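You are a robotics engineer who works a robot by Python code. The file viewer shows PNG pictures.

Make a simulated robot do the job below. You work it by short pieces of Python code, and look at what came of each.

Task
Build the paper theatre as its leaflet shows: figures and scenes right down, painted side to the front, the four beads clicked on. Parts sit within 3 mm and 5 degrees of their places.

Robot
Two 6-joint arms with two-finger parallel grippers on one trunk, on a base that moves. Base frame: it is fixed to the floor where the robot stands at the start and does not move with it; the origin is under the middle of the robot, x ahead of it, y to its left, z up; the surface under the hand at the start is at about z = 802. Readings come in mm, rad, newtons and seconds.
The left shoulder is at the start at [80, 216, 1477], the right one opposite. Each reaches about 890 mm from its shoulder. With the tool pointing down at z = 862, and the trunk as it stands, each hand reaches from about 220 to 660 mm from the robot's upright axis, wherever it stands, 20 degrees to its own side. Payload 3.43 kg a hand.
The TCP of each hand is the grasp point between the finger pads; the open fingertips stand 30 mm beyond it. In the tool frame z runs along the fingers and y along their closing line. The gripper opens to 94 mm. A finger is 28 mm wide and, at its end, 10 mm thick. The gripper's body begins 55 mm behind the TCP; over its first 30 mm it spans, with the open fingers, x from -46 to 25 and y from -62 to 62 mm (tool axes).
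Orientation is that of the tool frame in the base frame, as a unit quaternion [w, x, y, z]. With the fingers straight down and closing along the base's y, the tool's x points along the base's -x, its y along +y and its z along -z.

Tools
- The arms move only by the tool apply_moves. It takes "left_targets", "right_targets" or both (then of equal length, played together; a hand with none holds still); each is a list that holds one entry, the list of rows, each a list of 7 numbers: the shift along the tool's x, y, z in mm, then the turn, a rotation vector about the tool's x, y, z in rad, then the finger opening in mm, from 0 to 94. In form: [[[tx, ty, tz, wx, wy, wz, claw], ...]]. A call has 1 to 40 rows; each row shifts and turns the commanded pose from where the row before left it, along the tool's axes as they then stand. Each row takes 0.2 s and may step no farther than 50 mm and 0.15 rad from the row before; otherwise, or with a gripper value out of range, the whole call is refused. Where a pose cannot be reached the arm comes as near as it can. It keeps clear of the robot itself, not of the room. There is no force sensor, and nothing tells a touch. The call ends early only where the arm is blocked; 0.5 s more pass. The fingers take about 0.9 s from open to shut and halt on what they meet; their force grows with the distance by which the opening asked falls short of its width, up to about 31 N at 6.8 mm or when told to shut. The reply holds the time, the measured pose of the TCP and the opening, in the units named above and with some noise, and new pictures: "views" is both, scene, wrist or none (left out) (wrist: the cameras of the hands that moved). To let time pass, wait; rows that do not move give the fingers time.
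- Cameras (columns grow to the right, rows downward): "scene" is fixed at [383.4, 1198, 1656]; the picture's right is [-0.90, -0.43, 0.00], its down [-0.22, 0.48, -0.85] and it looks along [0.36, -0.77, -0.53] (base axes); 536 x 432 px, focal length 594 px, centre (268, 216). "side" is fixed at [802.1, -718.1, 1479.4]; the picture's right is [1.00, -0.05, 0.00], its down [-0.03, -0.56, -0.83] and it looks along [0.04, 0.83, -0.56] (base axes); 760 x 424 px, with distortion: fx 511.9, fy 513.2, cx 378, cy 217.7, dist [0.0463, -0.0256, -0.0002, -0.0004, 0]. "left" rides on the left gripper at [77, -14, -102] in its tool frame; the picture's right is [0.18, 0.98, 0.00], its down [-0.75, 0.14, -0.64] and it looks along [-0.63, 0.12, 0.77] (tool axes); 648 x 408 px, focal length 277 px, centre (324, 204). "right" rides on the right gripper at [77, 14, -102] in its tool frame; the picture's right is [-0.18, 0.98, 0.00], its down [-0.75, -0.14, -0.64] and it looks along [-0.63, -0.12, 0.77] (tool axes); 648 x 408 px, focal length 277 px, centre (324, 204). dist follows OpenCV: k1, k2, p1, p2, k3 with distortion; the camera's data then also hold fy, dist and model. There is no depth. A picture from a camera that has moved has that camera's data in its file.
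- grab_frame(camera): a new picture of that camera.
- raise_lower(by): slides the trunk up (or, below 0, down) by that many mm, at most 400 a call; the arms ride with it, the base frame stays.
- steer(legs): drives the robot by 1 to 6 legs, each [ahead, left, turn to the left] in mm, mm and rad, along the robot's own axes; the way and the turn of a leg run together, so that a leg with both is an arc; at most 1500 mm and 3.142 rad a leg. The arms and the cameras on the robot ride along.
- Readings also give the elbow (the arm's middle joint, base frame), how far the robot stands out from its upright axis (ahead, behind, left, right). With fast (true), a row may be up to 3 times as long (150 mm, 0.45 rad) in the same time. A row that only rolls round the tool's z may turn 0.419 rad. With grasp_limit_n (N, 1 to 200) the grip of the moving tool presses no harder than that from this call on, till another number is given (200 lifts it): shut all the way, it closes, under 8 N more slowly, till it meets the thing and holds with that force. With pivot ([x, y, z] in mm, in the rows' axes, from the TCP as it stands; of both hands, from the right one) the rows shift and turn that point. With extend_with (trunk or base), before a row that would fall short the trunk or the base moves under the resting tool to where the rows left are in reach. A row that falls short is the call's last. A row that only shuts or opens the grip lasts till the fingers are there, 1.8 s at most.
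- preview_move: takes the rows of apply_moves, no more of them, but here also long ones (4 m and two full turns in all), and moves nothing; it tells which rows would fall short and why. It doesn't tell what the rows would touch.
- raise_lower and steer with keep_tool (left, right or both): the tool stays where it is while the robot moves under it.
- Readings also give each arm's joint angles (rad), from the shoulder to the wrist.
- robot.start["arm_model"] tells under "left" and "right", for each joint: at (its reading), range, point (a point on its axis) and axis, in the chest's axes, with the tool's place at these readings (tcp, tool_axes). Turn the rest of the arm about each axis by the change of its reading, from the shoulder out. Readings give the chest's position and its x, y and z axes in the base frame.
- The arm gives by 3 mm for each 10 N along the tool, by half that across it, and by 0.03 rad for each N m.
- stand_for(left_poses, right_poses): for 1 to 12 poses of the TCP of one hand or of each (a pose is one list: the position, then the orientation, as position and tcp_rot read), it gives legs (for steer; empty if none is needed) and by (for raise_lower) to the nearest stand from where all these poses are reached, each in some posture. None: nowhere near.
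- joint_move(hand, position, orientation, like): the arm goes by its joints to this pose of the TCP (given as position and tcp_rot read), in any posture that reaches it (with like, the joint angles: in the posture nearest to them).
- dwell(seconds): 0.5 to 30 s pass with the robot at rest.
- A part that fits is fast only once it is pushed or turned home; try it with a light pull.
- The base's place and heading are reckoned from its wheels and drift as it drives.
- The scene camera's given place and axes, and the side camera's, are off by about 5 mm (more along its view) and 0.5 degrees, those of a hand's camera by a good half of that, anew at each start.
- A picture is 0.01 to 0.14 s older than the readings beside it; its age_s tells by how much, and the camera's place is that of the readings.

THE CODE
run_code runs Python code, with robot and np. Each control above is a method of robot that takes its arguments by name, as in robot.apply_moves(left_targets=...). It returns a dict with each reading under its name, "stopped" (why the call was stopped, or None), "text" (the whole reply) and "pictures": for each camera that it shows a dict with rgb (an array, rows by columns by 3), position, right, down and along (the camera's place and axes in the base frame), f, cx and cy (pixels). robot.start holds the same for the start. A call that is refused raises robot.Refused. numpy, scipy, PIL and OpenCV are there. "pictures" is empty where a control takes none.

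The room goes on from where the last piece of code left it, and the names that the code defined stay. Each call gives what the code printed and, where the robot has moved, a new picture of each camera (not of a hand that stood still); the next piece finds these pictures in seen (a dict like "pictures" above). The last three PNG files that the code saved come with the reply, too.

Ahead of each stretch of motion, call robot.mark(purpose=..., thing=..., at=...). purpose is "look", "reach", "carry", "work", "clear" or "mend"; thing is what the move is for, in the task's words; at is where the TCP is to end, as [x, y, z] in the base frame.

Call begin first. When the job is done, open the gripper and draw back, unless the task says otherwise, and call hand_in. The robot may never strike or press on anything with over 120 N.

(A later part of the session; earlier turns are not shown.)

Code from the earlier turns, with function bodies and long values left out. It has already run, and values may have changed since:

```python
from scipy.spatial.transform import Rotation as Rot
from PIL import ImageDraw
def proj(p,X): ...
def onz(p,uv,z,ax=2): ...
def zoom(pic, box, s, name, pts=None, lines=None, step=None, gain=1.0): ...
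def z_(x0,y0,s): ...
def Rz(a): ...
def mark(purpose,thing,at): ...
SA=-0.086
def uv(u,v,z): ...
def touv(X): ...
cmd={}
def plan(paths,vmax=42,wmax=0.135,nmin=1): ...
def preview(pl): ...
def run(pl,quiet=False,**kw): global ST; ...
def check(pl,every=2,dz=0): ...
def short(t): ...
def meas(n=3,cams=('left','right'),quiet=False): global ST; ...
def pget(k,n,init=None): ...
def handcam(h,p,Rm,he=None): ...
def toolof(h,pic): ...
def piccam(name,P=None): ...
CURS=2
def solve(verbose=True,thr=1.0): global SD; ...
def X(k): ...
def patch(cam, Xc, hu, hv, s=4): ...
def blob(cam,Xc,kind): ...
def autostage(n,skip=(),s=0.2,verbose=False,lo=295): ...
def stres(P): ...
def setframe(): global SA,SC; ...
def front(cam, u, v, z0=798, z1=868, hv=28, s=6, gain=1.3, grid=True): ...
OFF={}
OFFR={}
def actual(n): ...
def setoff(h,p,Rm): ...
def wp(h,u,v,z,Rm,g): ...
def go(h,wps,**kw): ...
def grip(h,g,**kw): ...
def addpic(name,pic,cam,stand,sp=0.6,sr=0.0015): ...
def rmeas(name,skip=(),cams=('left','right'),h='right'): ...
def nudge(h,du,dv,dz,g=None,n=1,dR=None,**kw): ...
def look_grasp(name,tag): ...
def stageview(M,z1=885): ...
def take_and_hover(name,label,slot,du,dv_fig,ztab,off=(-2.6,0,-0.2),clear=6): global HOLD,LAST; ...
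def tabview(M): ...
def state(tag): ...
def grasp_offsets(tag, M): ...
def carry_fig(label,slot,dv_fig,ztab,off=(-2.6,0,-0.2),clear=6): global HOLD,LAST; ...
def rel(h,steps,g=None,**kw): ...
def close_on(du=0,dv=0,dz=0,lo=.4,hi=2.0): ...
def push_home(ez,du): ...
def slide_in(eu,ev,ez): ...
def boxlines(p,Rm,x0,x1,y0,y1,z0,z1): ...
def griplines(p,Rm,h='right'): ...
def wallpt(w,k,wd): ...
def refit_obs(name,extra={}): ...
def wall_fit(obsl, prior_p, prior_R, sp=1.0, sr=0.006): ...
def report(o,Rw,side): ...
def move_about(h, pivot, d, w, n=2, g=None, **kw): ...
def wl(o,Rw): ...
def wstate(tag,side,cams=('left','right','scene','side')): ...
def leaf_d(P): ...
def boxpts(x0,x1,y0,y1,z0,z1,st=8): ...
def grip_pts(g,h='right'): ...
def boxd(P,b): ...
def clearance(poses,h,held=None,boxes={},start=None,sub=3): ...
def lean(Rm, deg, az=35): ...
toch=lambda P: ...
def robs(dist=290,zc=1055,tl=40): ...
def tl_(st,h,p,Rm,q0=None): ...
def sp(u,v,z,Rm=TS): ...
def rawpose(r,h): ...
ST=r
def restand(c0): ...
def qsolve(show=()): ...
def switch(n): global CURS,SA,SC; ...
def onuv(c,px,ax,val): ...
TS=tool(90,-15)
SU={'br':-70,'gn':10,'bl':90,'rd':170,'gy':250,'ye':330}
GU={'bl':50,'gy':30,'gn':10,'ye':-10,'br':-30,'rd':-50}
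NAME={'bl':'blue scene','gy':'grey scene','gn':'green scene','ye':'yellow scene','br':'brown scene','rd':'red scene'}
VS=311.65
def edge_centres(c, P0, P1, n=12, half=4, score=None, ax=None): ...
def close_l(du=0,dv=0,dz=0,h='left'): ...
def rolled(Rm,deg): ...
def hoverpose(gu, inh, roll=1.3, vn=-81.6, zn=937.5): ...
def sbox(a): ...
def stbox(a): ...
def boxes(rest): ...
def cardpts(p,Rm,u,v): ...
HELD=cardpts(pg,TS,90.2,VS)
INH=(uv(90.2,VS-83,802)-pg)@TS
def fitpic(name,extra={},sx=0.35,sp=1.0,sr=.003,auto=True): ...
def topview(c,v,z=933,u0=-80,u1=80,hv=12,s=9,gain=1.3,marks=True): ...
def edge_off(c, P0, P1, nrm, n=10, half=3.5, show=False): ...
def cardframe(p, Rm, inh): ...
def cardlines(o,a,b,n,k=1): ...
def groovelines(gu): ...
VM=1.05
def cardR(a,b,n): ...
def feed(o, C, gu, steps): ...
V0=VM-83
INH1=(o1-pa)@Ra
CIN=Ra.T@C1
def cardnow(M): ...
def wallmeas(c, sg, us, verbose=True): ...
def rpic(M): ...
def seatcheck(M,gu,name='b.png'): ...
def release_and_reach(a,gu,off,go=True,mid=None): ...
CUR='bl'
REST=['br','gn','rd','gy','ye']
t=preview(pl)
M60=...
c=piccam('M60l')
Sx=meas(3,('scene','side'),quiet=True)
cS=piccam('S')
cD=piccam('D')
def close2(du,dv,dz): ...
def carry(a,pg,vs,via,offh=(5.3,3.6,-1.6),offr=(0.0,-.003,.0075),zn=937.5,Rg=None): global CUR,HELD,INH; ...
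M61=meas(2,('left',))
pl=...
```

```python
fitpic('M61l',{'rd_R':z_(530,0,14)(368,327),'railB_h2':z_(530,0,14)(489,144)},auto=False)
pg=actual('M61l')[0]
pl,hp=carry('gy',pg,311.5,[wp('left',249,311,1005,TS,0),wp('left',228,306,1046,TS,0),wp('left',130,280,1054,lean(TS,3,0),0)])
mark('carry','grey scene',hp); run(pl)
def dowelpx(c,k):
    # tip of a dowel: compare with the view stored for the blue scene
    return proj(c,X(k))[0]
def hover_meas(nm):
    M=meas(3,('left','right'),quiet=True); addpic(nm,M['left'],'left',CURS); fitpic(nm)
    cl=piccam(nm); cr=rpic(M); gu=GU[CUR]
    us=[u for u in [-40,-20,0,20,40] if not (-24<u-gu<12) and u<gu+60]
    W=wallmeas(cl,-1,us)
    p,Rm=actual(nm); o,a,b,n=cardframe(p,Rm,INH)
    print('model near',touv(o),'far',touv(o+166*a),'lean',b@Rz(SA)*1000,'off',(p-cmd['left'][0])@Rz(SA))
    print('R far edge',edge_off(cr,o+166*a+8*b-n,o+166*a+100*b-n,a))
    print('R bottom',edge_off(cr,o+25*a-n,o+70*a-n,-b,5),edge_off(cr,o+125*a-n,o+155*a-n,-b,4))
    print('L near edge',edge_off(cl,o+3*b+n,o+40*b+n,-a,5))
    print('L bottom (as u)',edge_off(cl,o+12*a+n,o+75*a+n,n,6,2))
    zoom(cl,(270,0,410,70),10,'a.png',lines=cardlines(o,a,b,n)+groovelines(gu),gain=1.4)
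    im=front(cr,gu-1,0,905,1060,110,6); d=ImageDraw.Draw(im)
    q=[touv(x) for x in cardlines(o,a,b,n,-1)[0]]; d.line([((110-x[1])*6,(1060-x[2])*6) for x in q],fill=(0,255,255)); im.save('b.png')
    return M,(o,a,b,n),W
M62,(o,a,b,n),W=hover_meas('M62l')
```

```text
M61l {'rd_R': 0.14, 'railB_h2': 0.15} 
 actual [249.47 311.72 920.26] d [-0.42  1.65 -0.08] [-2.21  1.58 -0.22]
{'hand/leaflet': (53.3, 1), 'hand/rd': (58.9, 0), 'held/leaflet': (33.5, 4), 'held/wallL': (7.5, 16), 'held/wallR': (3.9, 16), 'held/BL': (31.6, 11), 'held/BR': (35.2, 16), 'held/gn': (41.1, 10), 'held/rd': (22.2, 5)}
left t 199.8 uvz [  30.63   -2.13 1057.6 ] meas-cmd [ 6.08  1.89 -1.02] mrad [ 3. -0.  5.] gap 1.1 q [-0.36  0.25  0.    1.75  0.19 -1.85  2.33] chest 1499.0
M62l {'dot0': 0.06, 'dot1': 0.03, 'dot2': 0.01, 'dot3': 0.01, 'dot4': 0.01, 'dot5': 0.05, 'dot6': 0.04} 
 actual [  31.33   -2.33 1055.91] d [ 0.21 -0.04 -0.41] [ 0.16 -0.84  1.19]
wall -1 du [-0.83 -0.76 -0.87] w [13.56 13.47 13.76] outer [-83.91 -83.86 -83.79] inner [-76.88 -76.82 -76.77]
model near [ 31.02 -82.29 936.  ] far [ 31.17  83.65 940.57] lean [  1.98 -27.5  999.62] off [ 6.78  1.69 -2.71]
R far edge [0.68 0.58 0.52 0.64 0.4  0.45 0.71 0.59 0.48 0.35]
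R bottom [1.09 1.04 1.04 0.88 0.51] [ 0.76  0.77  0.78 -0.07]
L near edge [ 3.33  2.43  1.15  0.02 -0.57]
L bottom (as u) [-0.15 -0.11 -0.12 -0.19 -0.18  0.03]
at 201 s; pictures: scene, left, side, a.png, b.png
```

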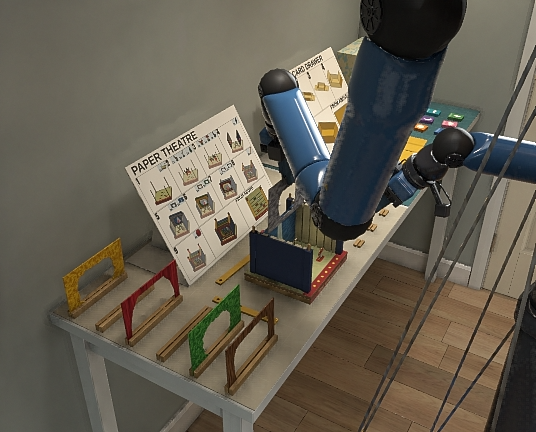

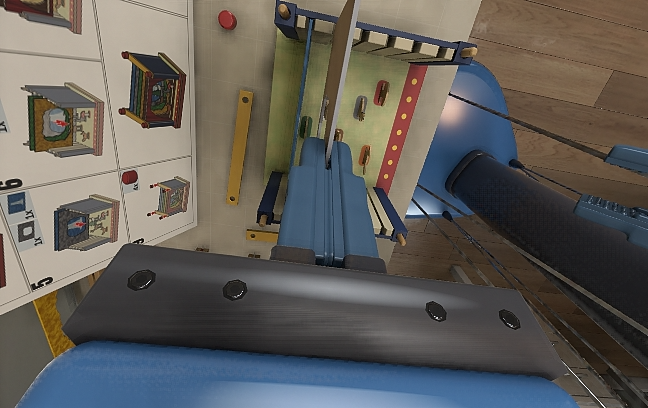

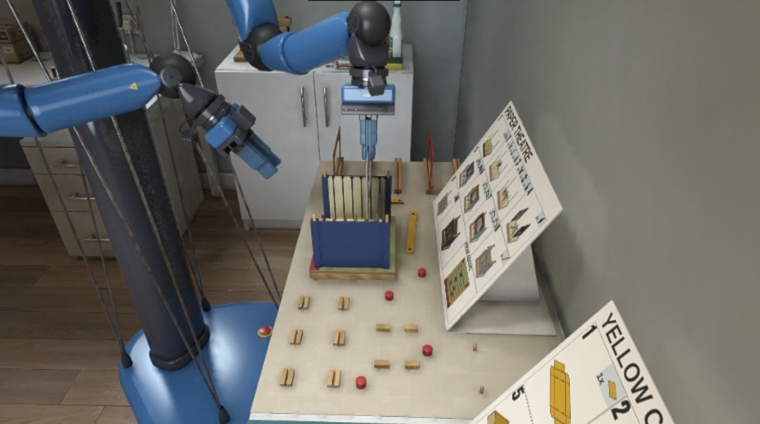

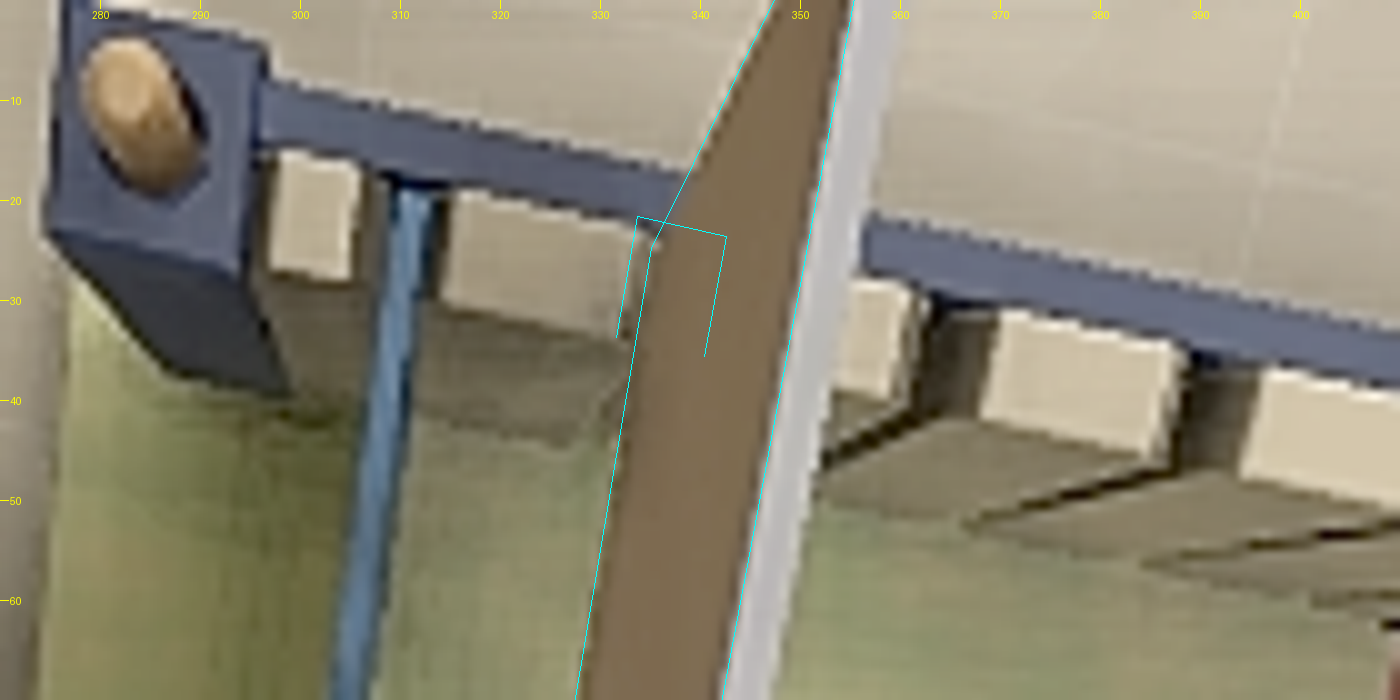

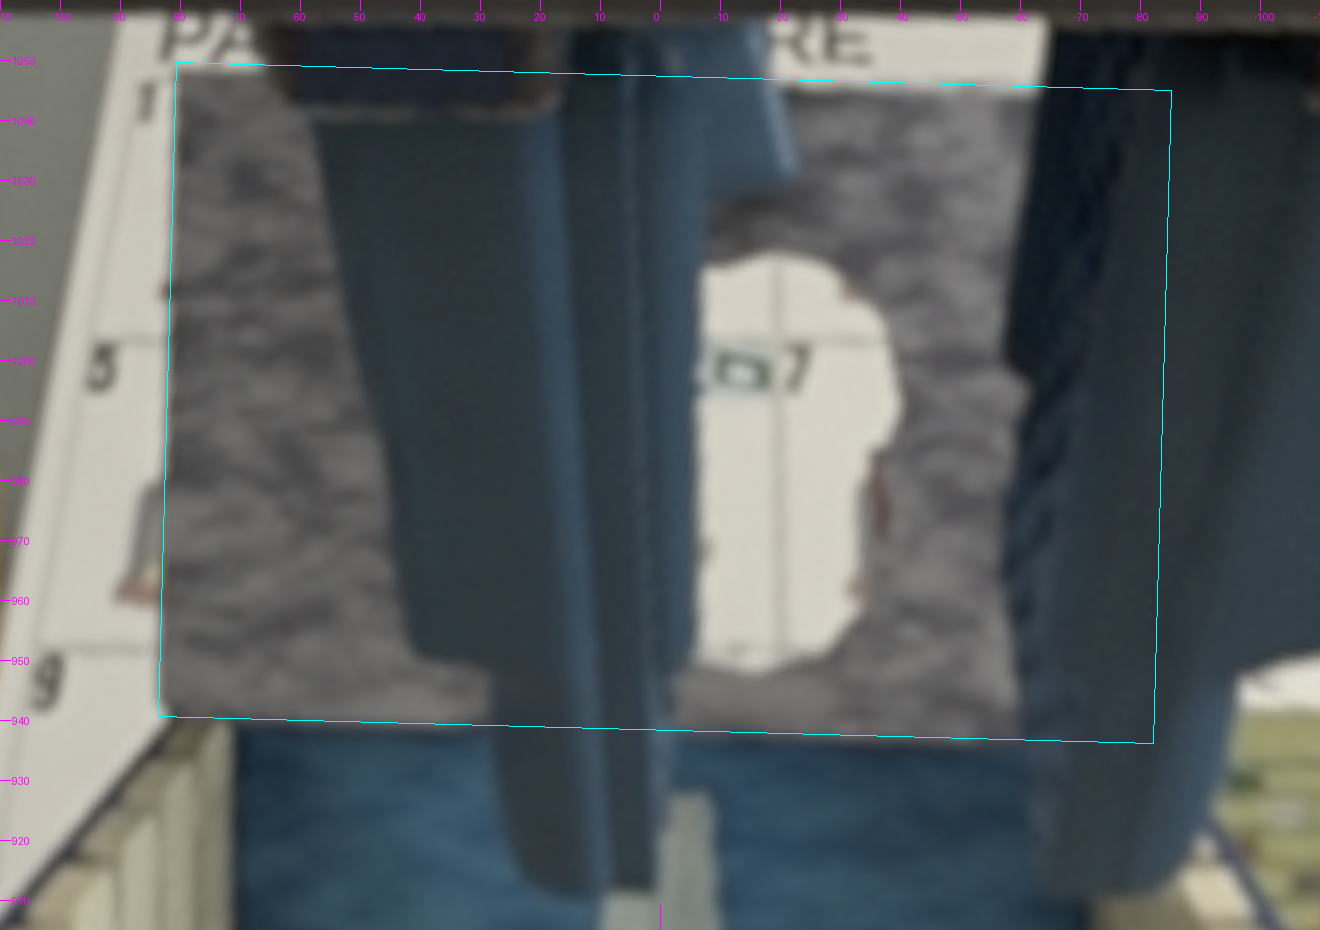

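```python
def feed_in(nm,o,a,b,n,dn,da,db,dr):
    global INH1,CIN
    gu=GU[CUR]; o1=o+dn*n+da*a+db*b; C1=Rot.from_rotvec(n*dr).as_matrix()@cardR(a,b,n)
    ro=np.arcsin(C1[2,1]); z0=o1[2]
    pl=feed(o1,C1,gu-.1,[(V0+1.0,min(z0-.3,935.5),ro),(V0+0.5,931.5,max(ro*.9,.022)),(V0-0.4,929.5,.018),(V0-0.4,925,.008),(V0,916,0)])
    print('start near',touv(o1),'roll',ro,[touv(p[0])-touv(cmd['left'][0]) for p in pl['left']][0])
    pa,Ra=actual(nm); INH1=(o1-pa)@Ra; CIN=Ra.T@C1
    mark('carry',NAME[CUR],uv(gu,2,1034)); run(pl)
def in_check(nm):
    M=meas(2,('left','right'),quiet=True); addpic(nm,M['left'],'left',CURS); fitpic(nm); gu=GU[CUR]
    cl=piccam(nm); W=wallmeas(cl,-1,[u for u in [-40,-20,0,20,40] if not (-24<u-gu<12) and u<gu+60])
    p,Rm=actual(nm); o2,C2=p+Rm@INH1,Rm@CIN; n,a,b=C2.T; cr=rpic(M)
    print('near',touv(o2),'far',touv(o2+166*a),'top near',touv(o2+109*b),'off',(p-cmd['left'][0])@Rz(SA))
    print('R far edge',edge_off(cr,o2+166*a+30*b-n,o2+166*a+100*b-n,a,7))
    print('R top',edge_off(cr,o2+109*b+22*a-n,o2+109*b+55*a-n,b,3),edge_off(cr,o2+109*b+148*a-n,o2+109*b+163*a-n,b,2))
    zoom(cl,(270,0,410,70),8,'a.png',gain=1.4); front(cr,gu-1,0,890,1040,110,5).save('b.png')
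    return M,o2,C2,W
feed_in('M62l',o,a,b,n,0.75,0.8,-0.8,0.002)
M63,o2,C2,W=in_check('M63l')
```

```text
start near [ 31.77 -81.47 935.22] roll 0.029500530314715546 [-2.18  0.51 -0.31]
left t 202.8 uvz [  26.6    1.1 1037.2] meas-cmd [4.23 2.   0.15] mrad [ 1. -3.  5.] gap 1.1 q [-0.34  0.21  0.    1.74  0.21 -1.77  2.31] chest 1499.0
M63l {'dot0': 0.07, 'dot1': 0.03, 'dot2': 0.03, 'dot3': 0.01, 'dot4': 0.05, 'dot5': 0.03, 'dot6': 0.02} 
 actual [  28.8     1.64 1036.44] d [ 0.68  0.23 -0.36] [ 0.72 -1.64  0.48]
wall -1 du [-0.89 -0.95 -0.96] w [13.38 13.52 13.59] outer [-83.88 -83.86 -83.82] inner [-76.82 -76.79 -76.77]
near [ 30.06 -81.43 918.43] far [ 30.25  84.57 917.87] top near [  29.5   -81.05 1027.43] off [ 6.43  2.54 -0.6 ]
R far edge [0.33 0.3  2.2  0.33 0.32 0.35 0.2 ]
R top [-0.29 -0.43 -0.44] [-0.38 -0.18]
at 204 s; pictures: scene, left, side, a.png, b.png
```

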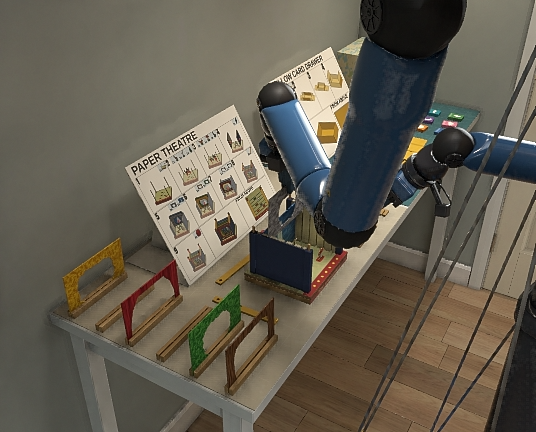

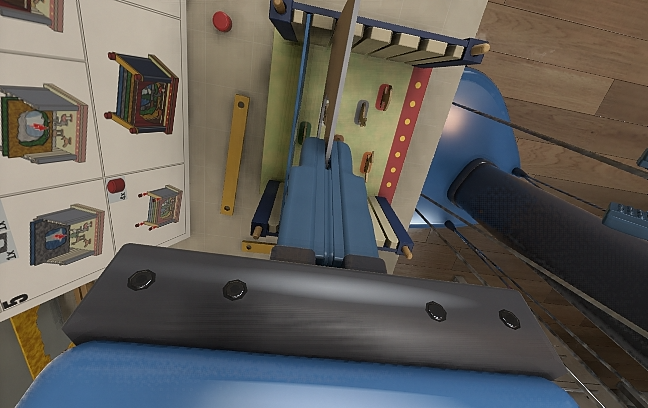

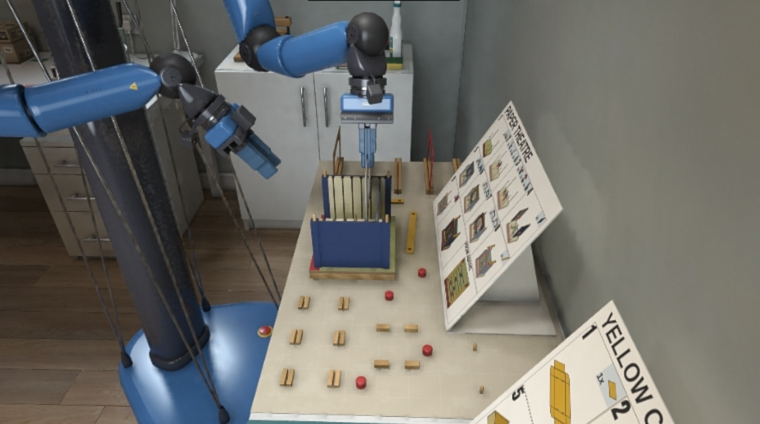

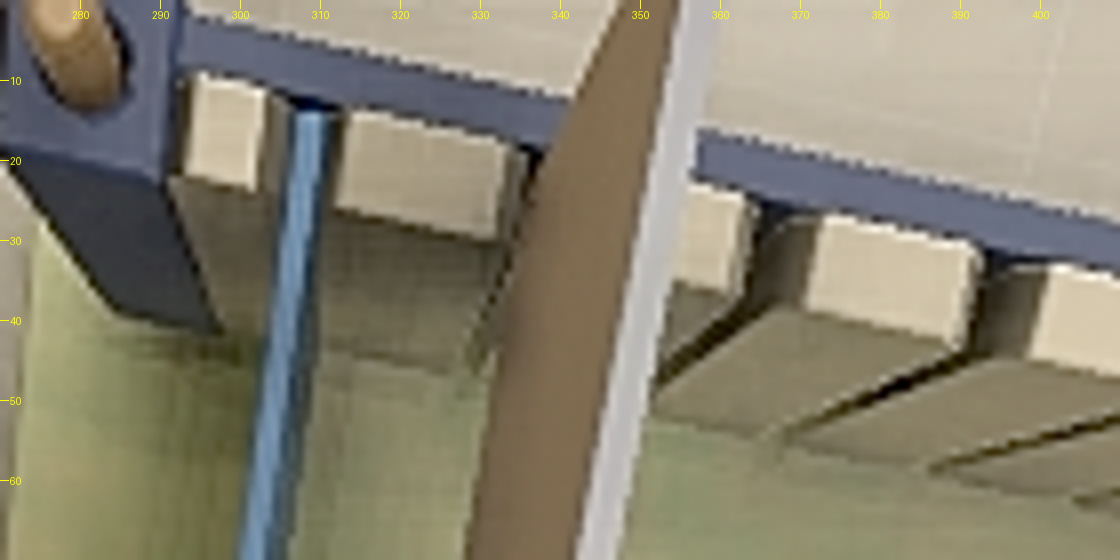

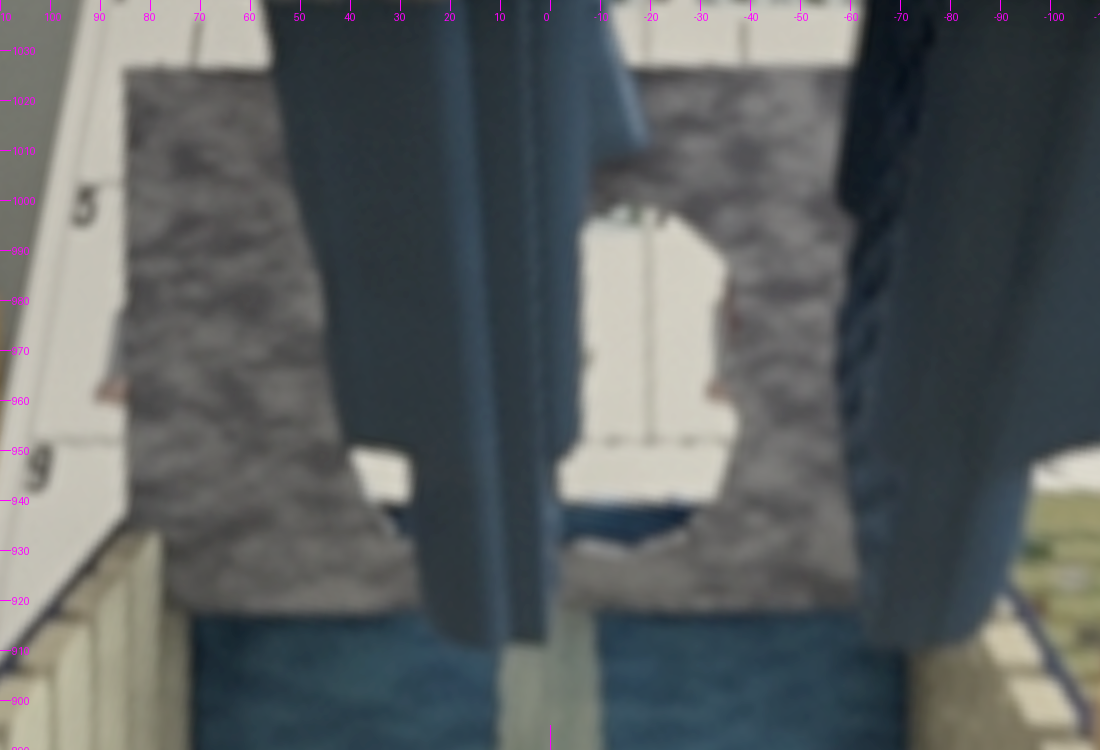

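```python
def slide(o2,C2,push=2.2):
    gu=GU[CUR]; z0=(o2[2]*2+166*C2[2,1])/2; zs=z0+(823.4-push-z0)*np.array([.14,.41,.68,.87,.96,1])
    mark('work',NAME[CUR],uv(gu,2,941))
    run(feed(o2,C2,gu-.1,[(V0,z,0) for z in zs]))
    M=meas(2,('left','right'),quiet=True); print('z blocked by',(M['left_p']-cmd['left'][0])[2],'chest',ST['chest position'][2])
    seatcheck(M,gu); zoom(M['left'],(200,0,520,270),4,'a.png',gain=1.4); return M
M64=slide(o2,C2)
```

```text
left t 205.2 uvz [ 27.78  -1.53 941.7 ] meas-cmd [5.06 0.32 1.58] mrad [ 1. -7.  3.] gap 1.1 q [-0.35  0.18  0.    1.47  0.2  -1.49  2.26] chest 1498.7
z blocked by 1.4893213042496427 chest 1498.6
top z right [934.36 934.4  934.47 934.55] left [934.27 934.24]
at 206 s; pictures: scene, left, side, b.png, a.png
```

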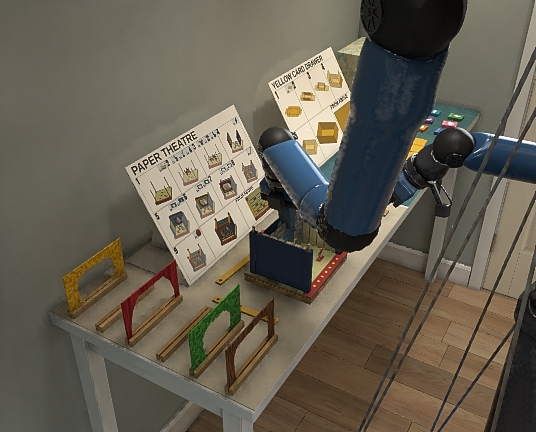

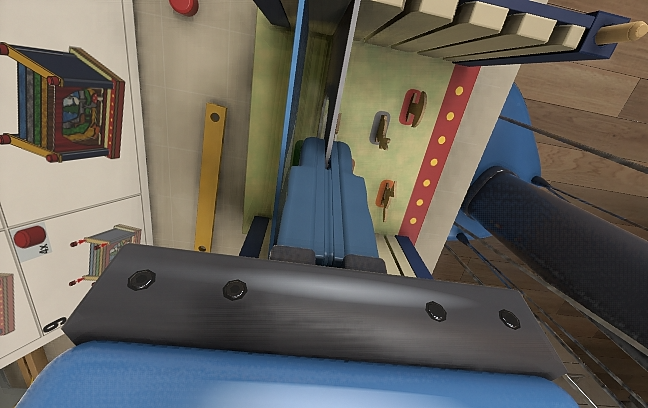

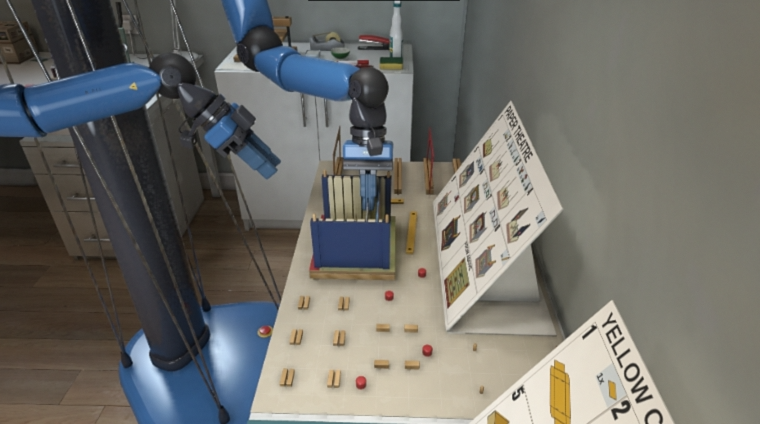

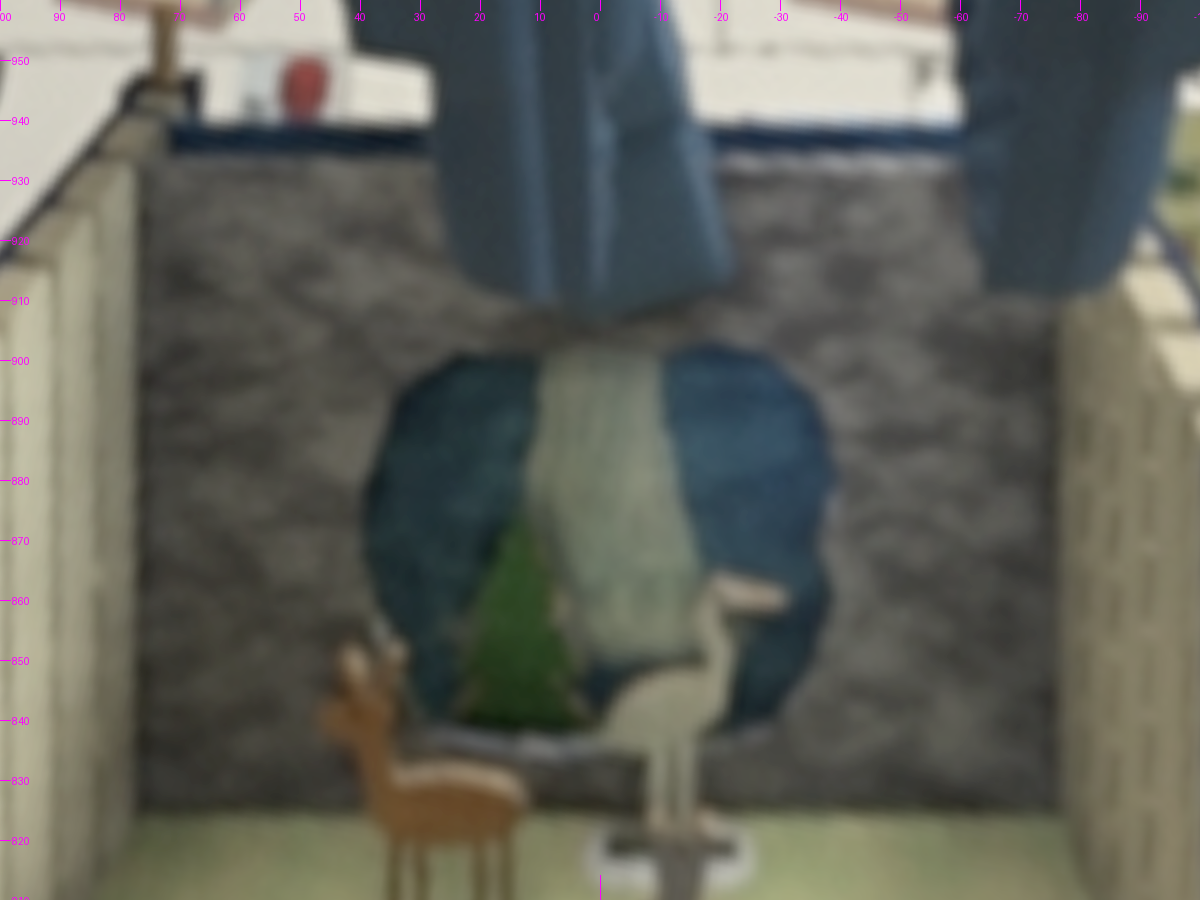

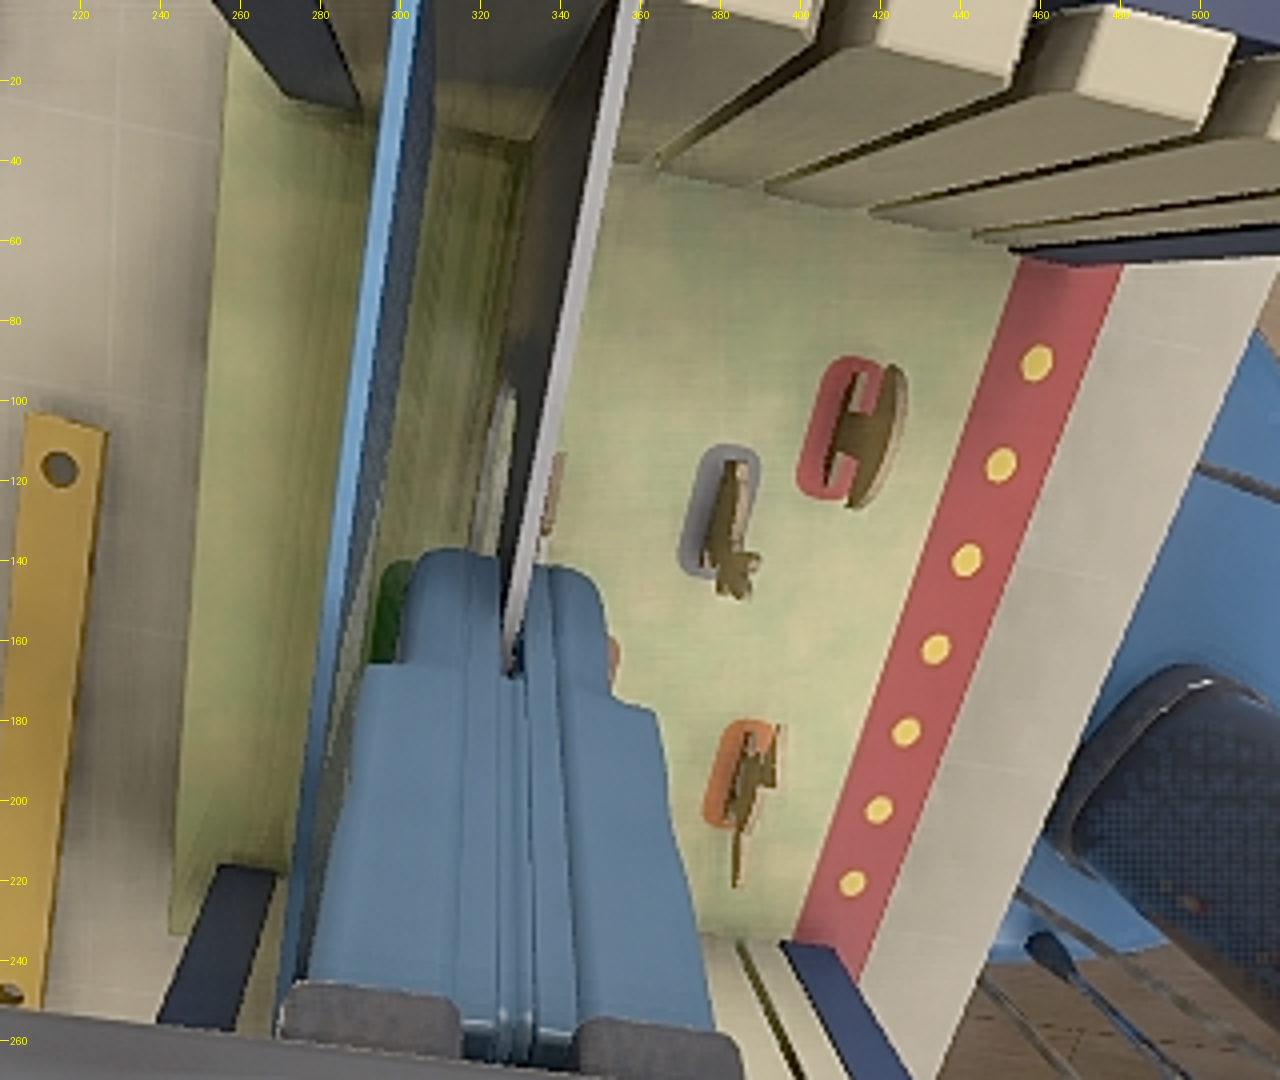

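```python
REST=['br','gn','rd','ye']
pl=release_and_reach('gn',30,(6.7,4.0,0))
check(pl,3); t=preview(pl); print(t)
if t.startswith('every') and ST['left_finger_gap']>7:
    mark('reach','green scene',uv(10,VS,920.5)); run(pl)
    M65=meas(2,('left',)); addpic('M65l',M65['left'],'left',CURS)
    zoom(piccam('M65l'),(0,0,648,280),2.5,'a.png',gain=1.3,pts=[X('br_R'),X('railB_h1'),X('rd_R')])
    zoom(piccam('M65l'),(430,0,590,50),9,'b.png',gain=1.3,pts=[X('br_R'),X('railB_h1')])
```

```text
gap 10.2
{'hand/wallL': (33.9, 2), 'hand/wallR': (56.7, 0), 'hand/BL': (28.5, 3), 'hand/br': (51.4, 10), 'hand/placed': (4.9, 0)}
left 0 [ 22.72  -1.84 967.18] tip [ 22.51  -9.71 938.23] q [-0.35  0.18  0.    1.56  0.21 -1.57  2.28] err 0.0 elb [ 174.03  180.99 -349.87]
left 3 [  20.05  104.   1001.8 ] tip [ 20.02  96.15 972.84] q [-0.13  0.02  0.    1.86  0.24 -1.75  2.1 ] err 0.0 elb [ 123.35  209.94 -361.36]
left 6 [ 11.53 227.72 998.59] tip [ 11.58 219.87 969.64] q [ 0.22 -0.11  0.    1.98  0.27 -1.83  1.77] err 0.0 elb [  77.8   215.26 -364.03]
left 9 [  3.3  307.65 939.14] tip [  3.34 299.8  910.19] q [ 0.48 -0.15  0.    1.83  0.27 -1.72  1.47] err 0.0 elb [  65.7   208.46 -363.7 ]
left 10 [  3.3  307.65 920.5 ] tip [  3.34 299.8  891.55] q [ 0.48 -0.14  0.    1.77  0.26 -1.66  1.45] err 0.0 elb [  66.15  208.69 -363.72]
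every row is in reach
left t 210.0 uvz [  5.62 310.19 919.1 ] meas-cmd [ 2.32  2.54 -1.4 ] mrad [ 2. -0.  1.] gap 18.1 q [ 0.48 -0.14  0.    1.77  0.26 -1.66  1.45] chest 1500.1
left uvz [  6.44 309.7  919.13] meas-cmd [ 3.14  2.05 -1.37] mrad [ 4.2 -1.8  1.7] sd [0.63 0.45 0.03] gap 18.1 chest 1500.1
right uvz [-167.84  -21.52 1027.  ] meas-cmd [-0.37  2.63 -0.66] mrad [ 2.3 -0.3 -1.9] sd [0.05 0.   0.  ] gap 24.4 chest 1500.1
at 211 s; pictures: scene, left, side, a.png, b.png
```

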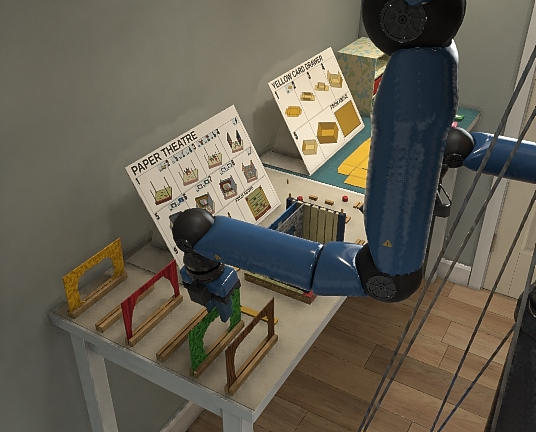

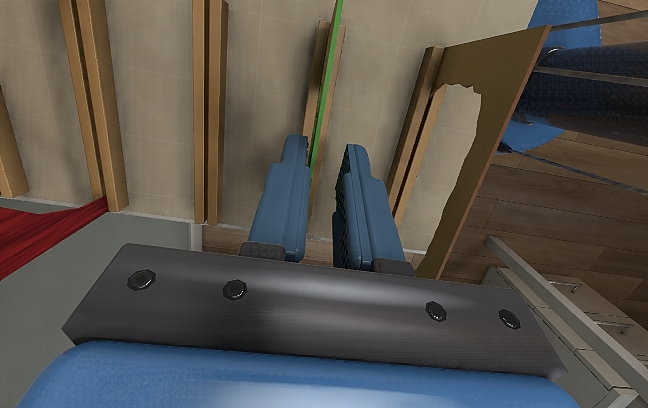

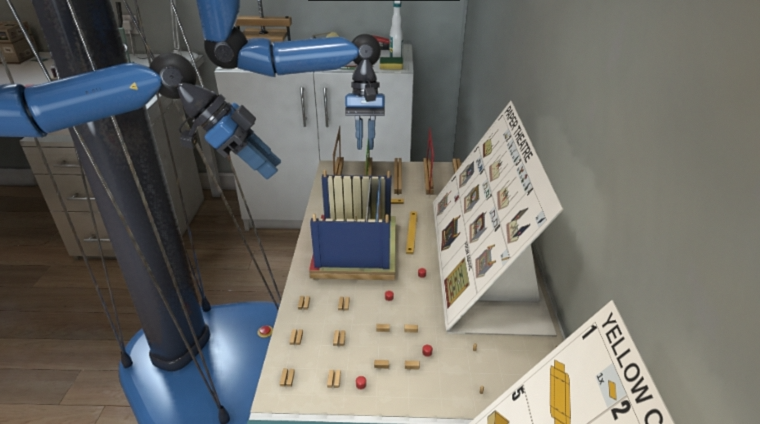

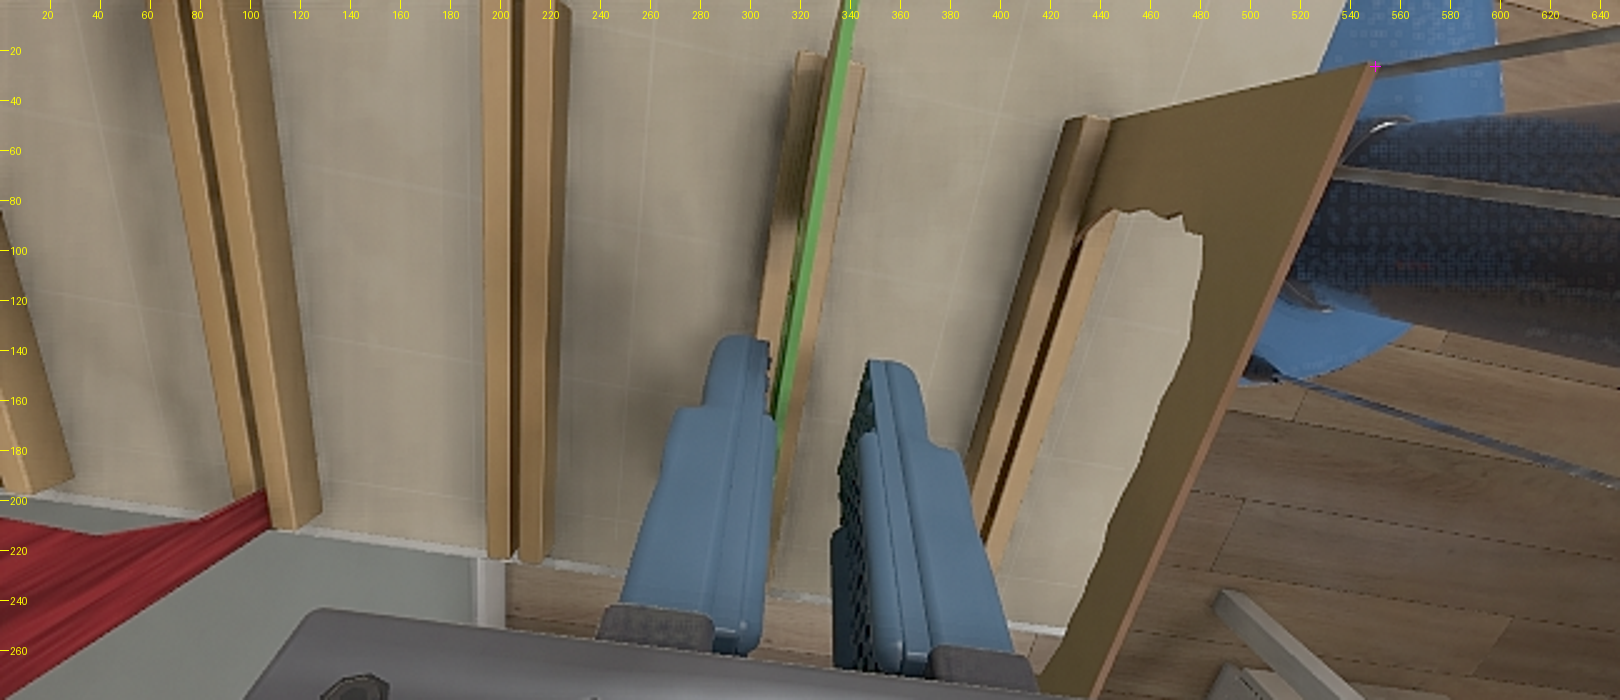

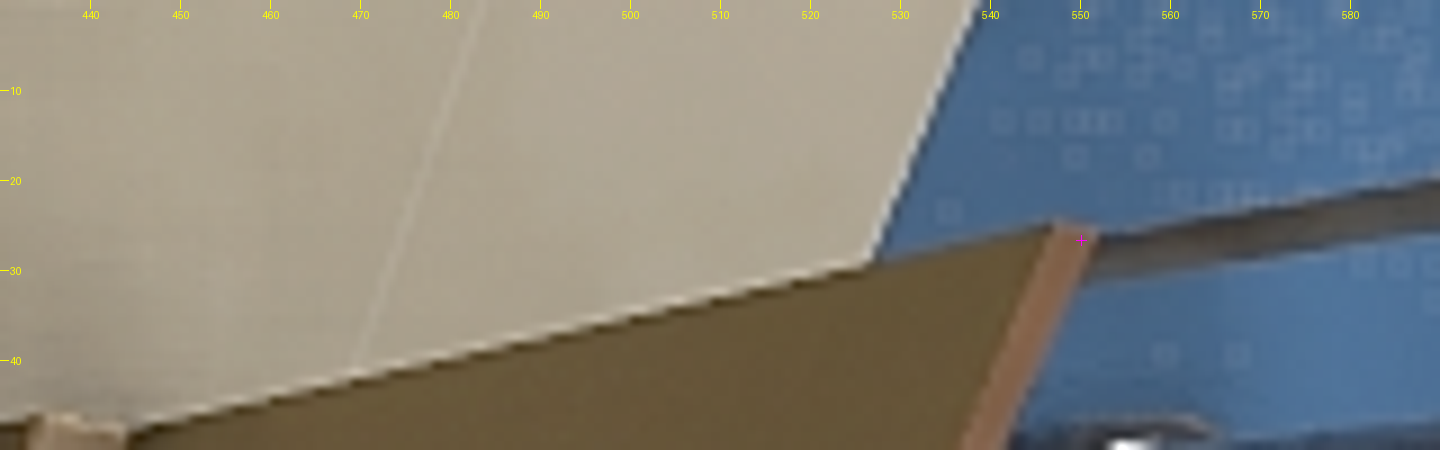

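```python
fitpic('M65l',{'br_R':z_(430,0,9)(1077,223)},auto=False)
c=piccam('M65l'); gt=12.3+edge_centres(c,uv(12.3,250,911),uv(12.3,295,911),6,3,score=lambda im:im[:,1]-im[:,2]); print(gt)
pa=touv(actual('M65l')[0]); du=10-(pa[0]+12.3-gt.mean()); print(du)
ok=close2(du,VS-pa[1],920.5-pa[2])
M66=meas(2,('left',)); addpic('M66l',M66['left'],'left',CURS)
zoom(piccam('M66l'),(530,0,590,45),14,'a.png',gain=1.3,pts=[X('br_R')])
zoom(M66['left'],(240,0,420,200),5,'b.png',gain=1.3)
```

```text
M65l {'br_R': 0.03} 
 actual [  6.07 310.24 919.25] d [-0.36  0.54  0.11] [-0.04  0.1  -0.63]
[12.18 12.24 12.22 12.23 12.23 12.24]
3.8521307472260276
left t 211.6 uvz [ 10.1  312.11 921.4 ] meas-cmd [ 2.95  3.05 -0.35] mrad [ 2. -0.  1.] gap 1.1 q [ 0.48 -0.13  0.    1.77  0.26 -1.67  1.45] chest 1500.1
left uvz [ 10.63 311.5  921.7 ] meas-cmd [ 3.48  2.44 -0.06] mrad [3.5 1.4 1.5] sd [0.69 0.64 0.3 ] gap 1.1 chest 1500.1
right uvz [-167.99  -21.53 1027.  ] meas-cmd [-0.52  2.62 -0.66] mrad [ 2.3 -0.3 -1.9] sd [0. 0. 0.] gap 24.4 chest 1500.1
at 213 s; pictures: scene, left, side, a.png, b.png
```

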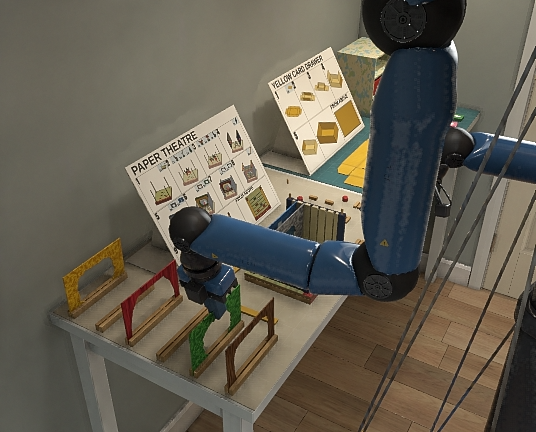

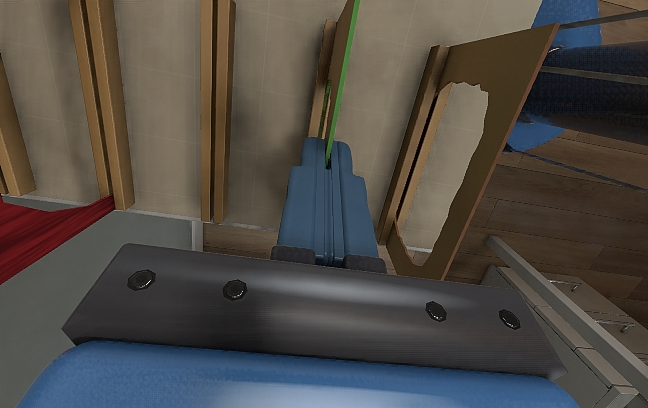

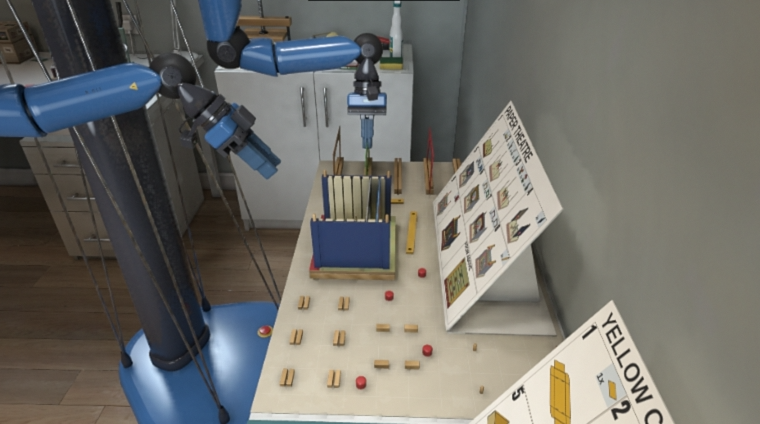

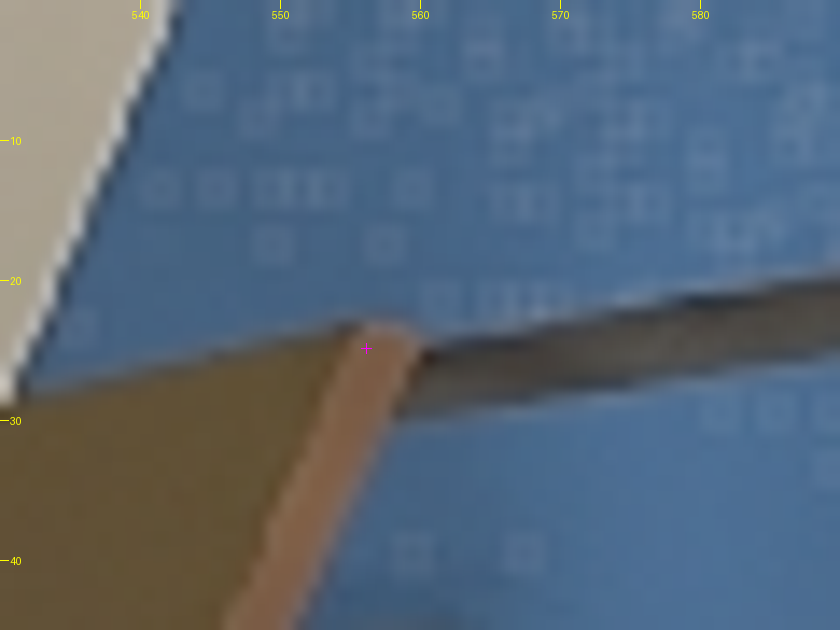

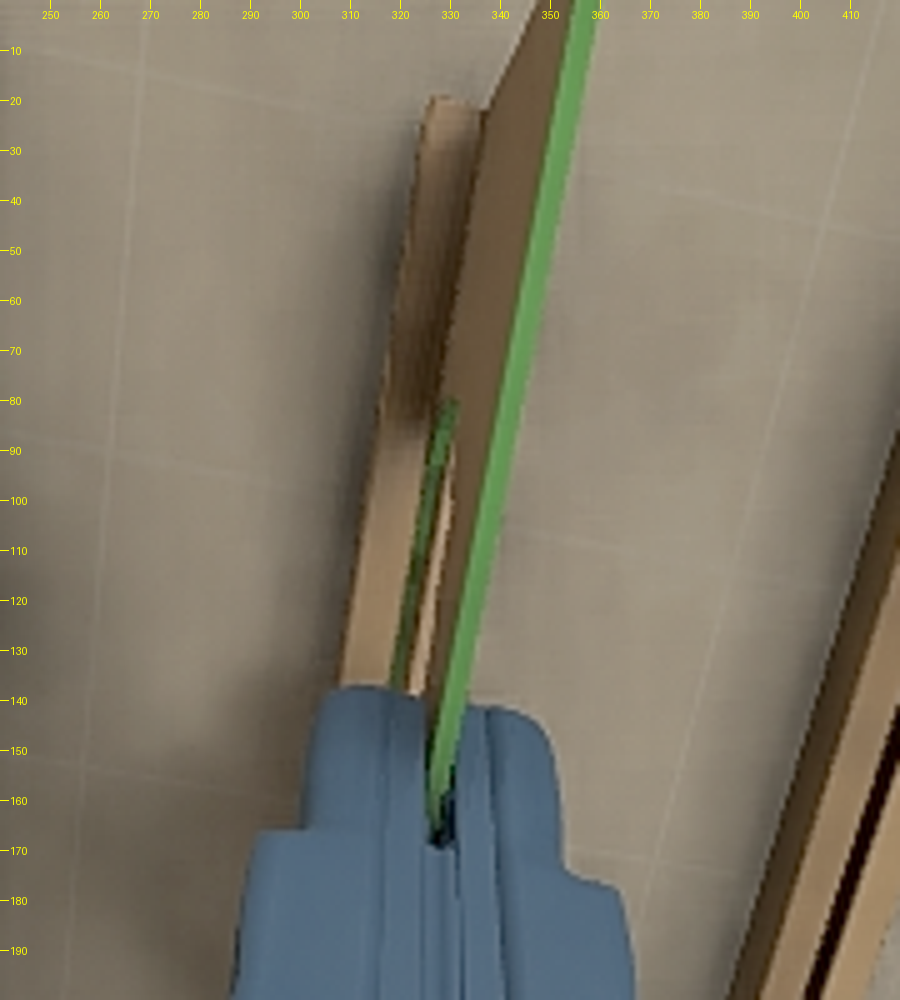

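```python
fitpic('M66l',{'br_R':z_(530,0,14)(388,325)},auto=False)
pg=actual('M66l')[0]
pl,hp=carry('gn',pg,311.6,[wp('left',11,288,1010,lean(TS,2,0),0)],offh=(5.2,2.6,-1.4),offr=(.002,-.002,.006),zn=937.5)
check(pl,2); t=preview(pl); print(t)
if t.startswith('every'):
    mark('carry','green scene',hp); run(pl)
    M67,(o,a,b,n),W=hover_meas('M67l')
```

```text
M66l {'br_R': 0.02} 
 actual [ 10.75 312.01 921.46] d [ 0.12  0.52 -0.23] [ 0.23 -0.18 -0.27]
{'held/wallL': (7.3, 11), 'held/wallR': (4.1, 11), 'held/BL': (51.0, 6), 'held/BR': (55.0, 11)}
left 0 [  7.15 309.06 943.96] tip [  7.19 301.21 915.  ] q [ 0.48 -0.13  0.    1.84  0.27 -1.73  1.47] err 0.0 elb [  69.48  210.38 -363.86]
left 2 [   4.23  282.82 1011.62] tip [  5.31 274.96 982.69] q [ 0.4  -0.14  0.    2.06  0.28 -1.88  1.6 ] err 0.0 elb [  65.32  209.68 -363.71]
left 4 [   2.26  226.32 1058.35] tip [   4.08  218.48 1029.45] q [ 0.2  -0.12  0.    2.19  0.27 -1.96  1.82] err 0.0 elb [  74.47  214.61 -364.  ]
left 6 [   1.14  153.58 1068.94] tip [   2.7   146.01 1039.95] q [-0.04 -0.05  0.    2.16  0.23 -1.95  2.04] err 0.0 elb [  98.97  214.94 -363.52]
left 8 [   0.96   79.61 1069.98] tip [   1.71   72.49 1040.85] q [-0.24  0.06  0.    2.04  0.2  -1.94  2.23] err 0.0 elb [ 136.89  201.86 -359.24]
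left 10 [   3.66   13.52 1062.5 ] tip [   3.74    6.4  1033.36] q [-0.37  0.17  0.    1.87  0.19 -1.88  2.35] err 0.0 elb [ 171.18  180.6  -350.59]
left 11 [   4.65   -2.85 1059.63] tip [   4.55  -10.02 1030.49] q [-0.39  0.2   0.    1.83  0.19 -1.86  2.37] err 0.0 elb [ 179.56  174.34 -347.61]
every row is in reach
left t 215.5 uvz [  12.45   -0.1  1057.6 ] meas-cmd [ 7.8   2.75 -2.03] mrad [-0. -2.  4.] gap 1.1 q [-0.38  0.2   0.    1.82  0.19 -1.86  2.36] chest 1500.1
M67l {'dot0': 0.03, 'dot1': 0.03, 'dot2': 0.08, 'dot3': 0.07, 'dot4': 0.02, 'dot5': 0.02, 'dot6': 0.06} 
 actual [  12.83    1.07 1057.61] d [ 0.13  0.2  -0.37] [ 0.14 -0.56 -0.65]
wall -1 du [-0.95 -1.   -0.21] w [13.64 13.82 13.78] outer [-84.5  -84.51 -84.54] inner [-77.45 -77.46 -77.45]
model near [ 12.82 -79.89 937.06] far [ 13.37  86.07 940.46] lean [ -2.27 -20.46 999.79] off [ 8.18  3.92 -2.02]
R far edge [0.14 0.14 0.1  0.09 0.09 0.23 0.15 0.05 0.2  0.14]
R bottom [0.49 0.73 0.49 3.02 0.48] [0.68 0.83 0.99 1.68]
L near edge [ 3.27 -0.62  3.43  2.63  1.1 ]
L bottom (as u) [-0.15 -0.14 -0.17 -0.14 -0.13 -0.02]
at 217 s; pictures: scene, left, side, a.png, b.png
```

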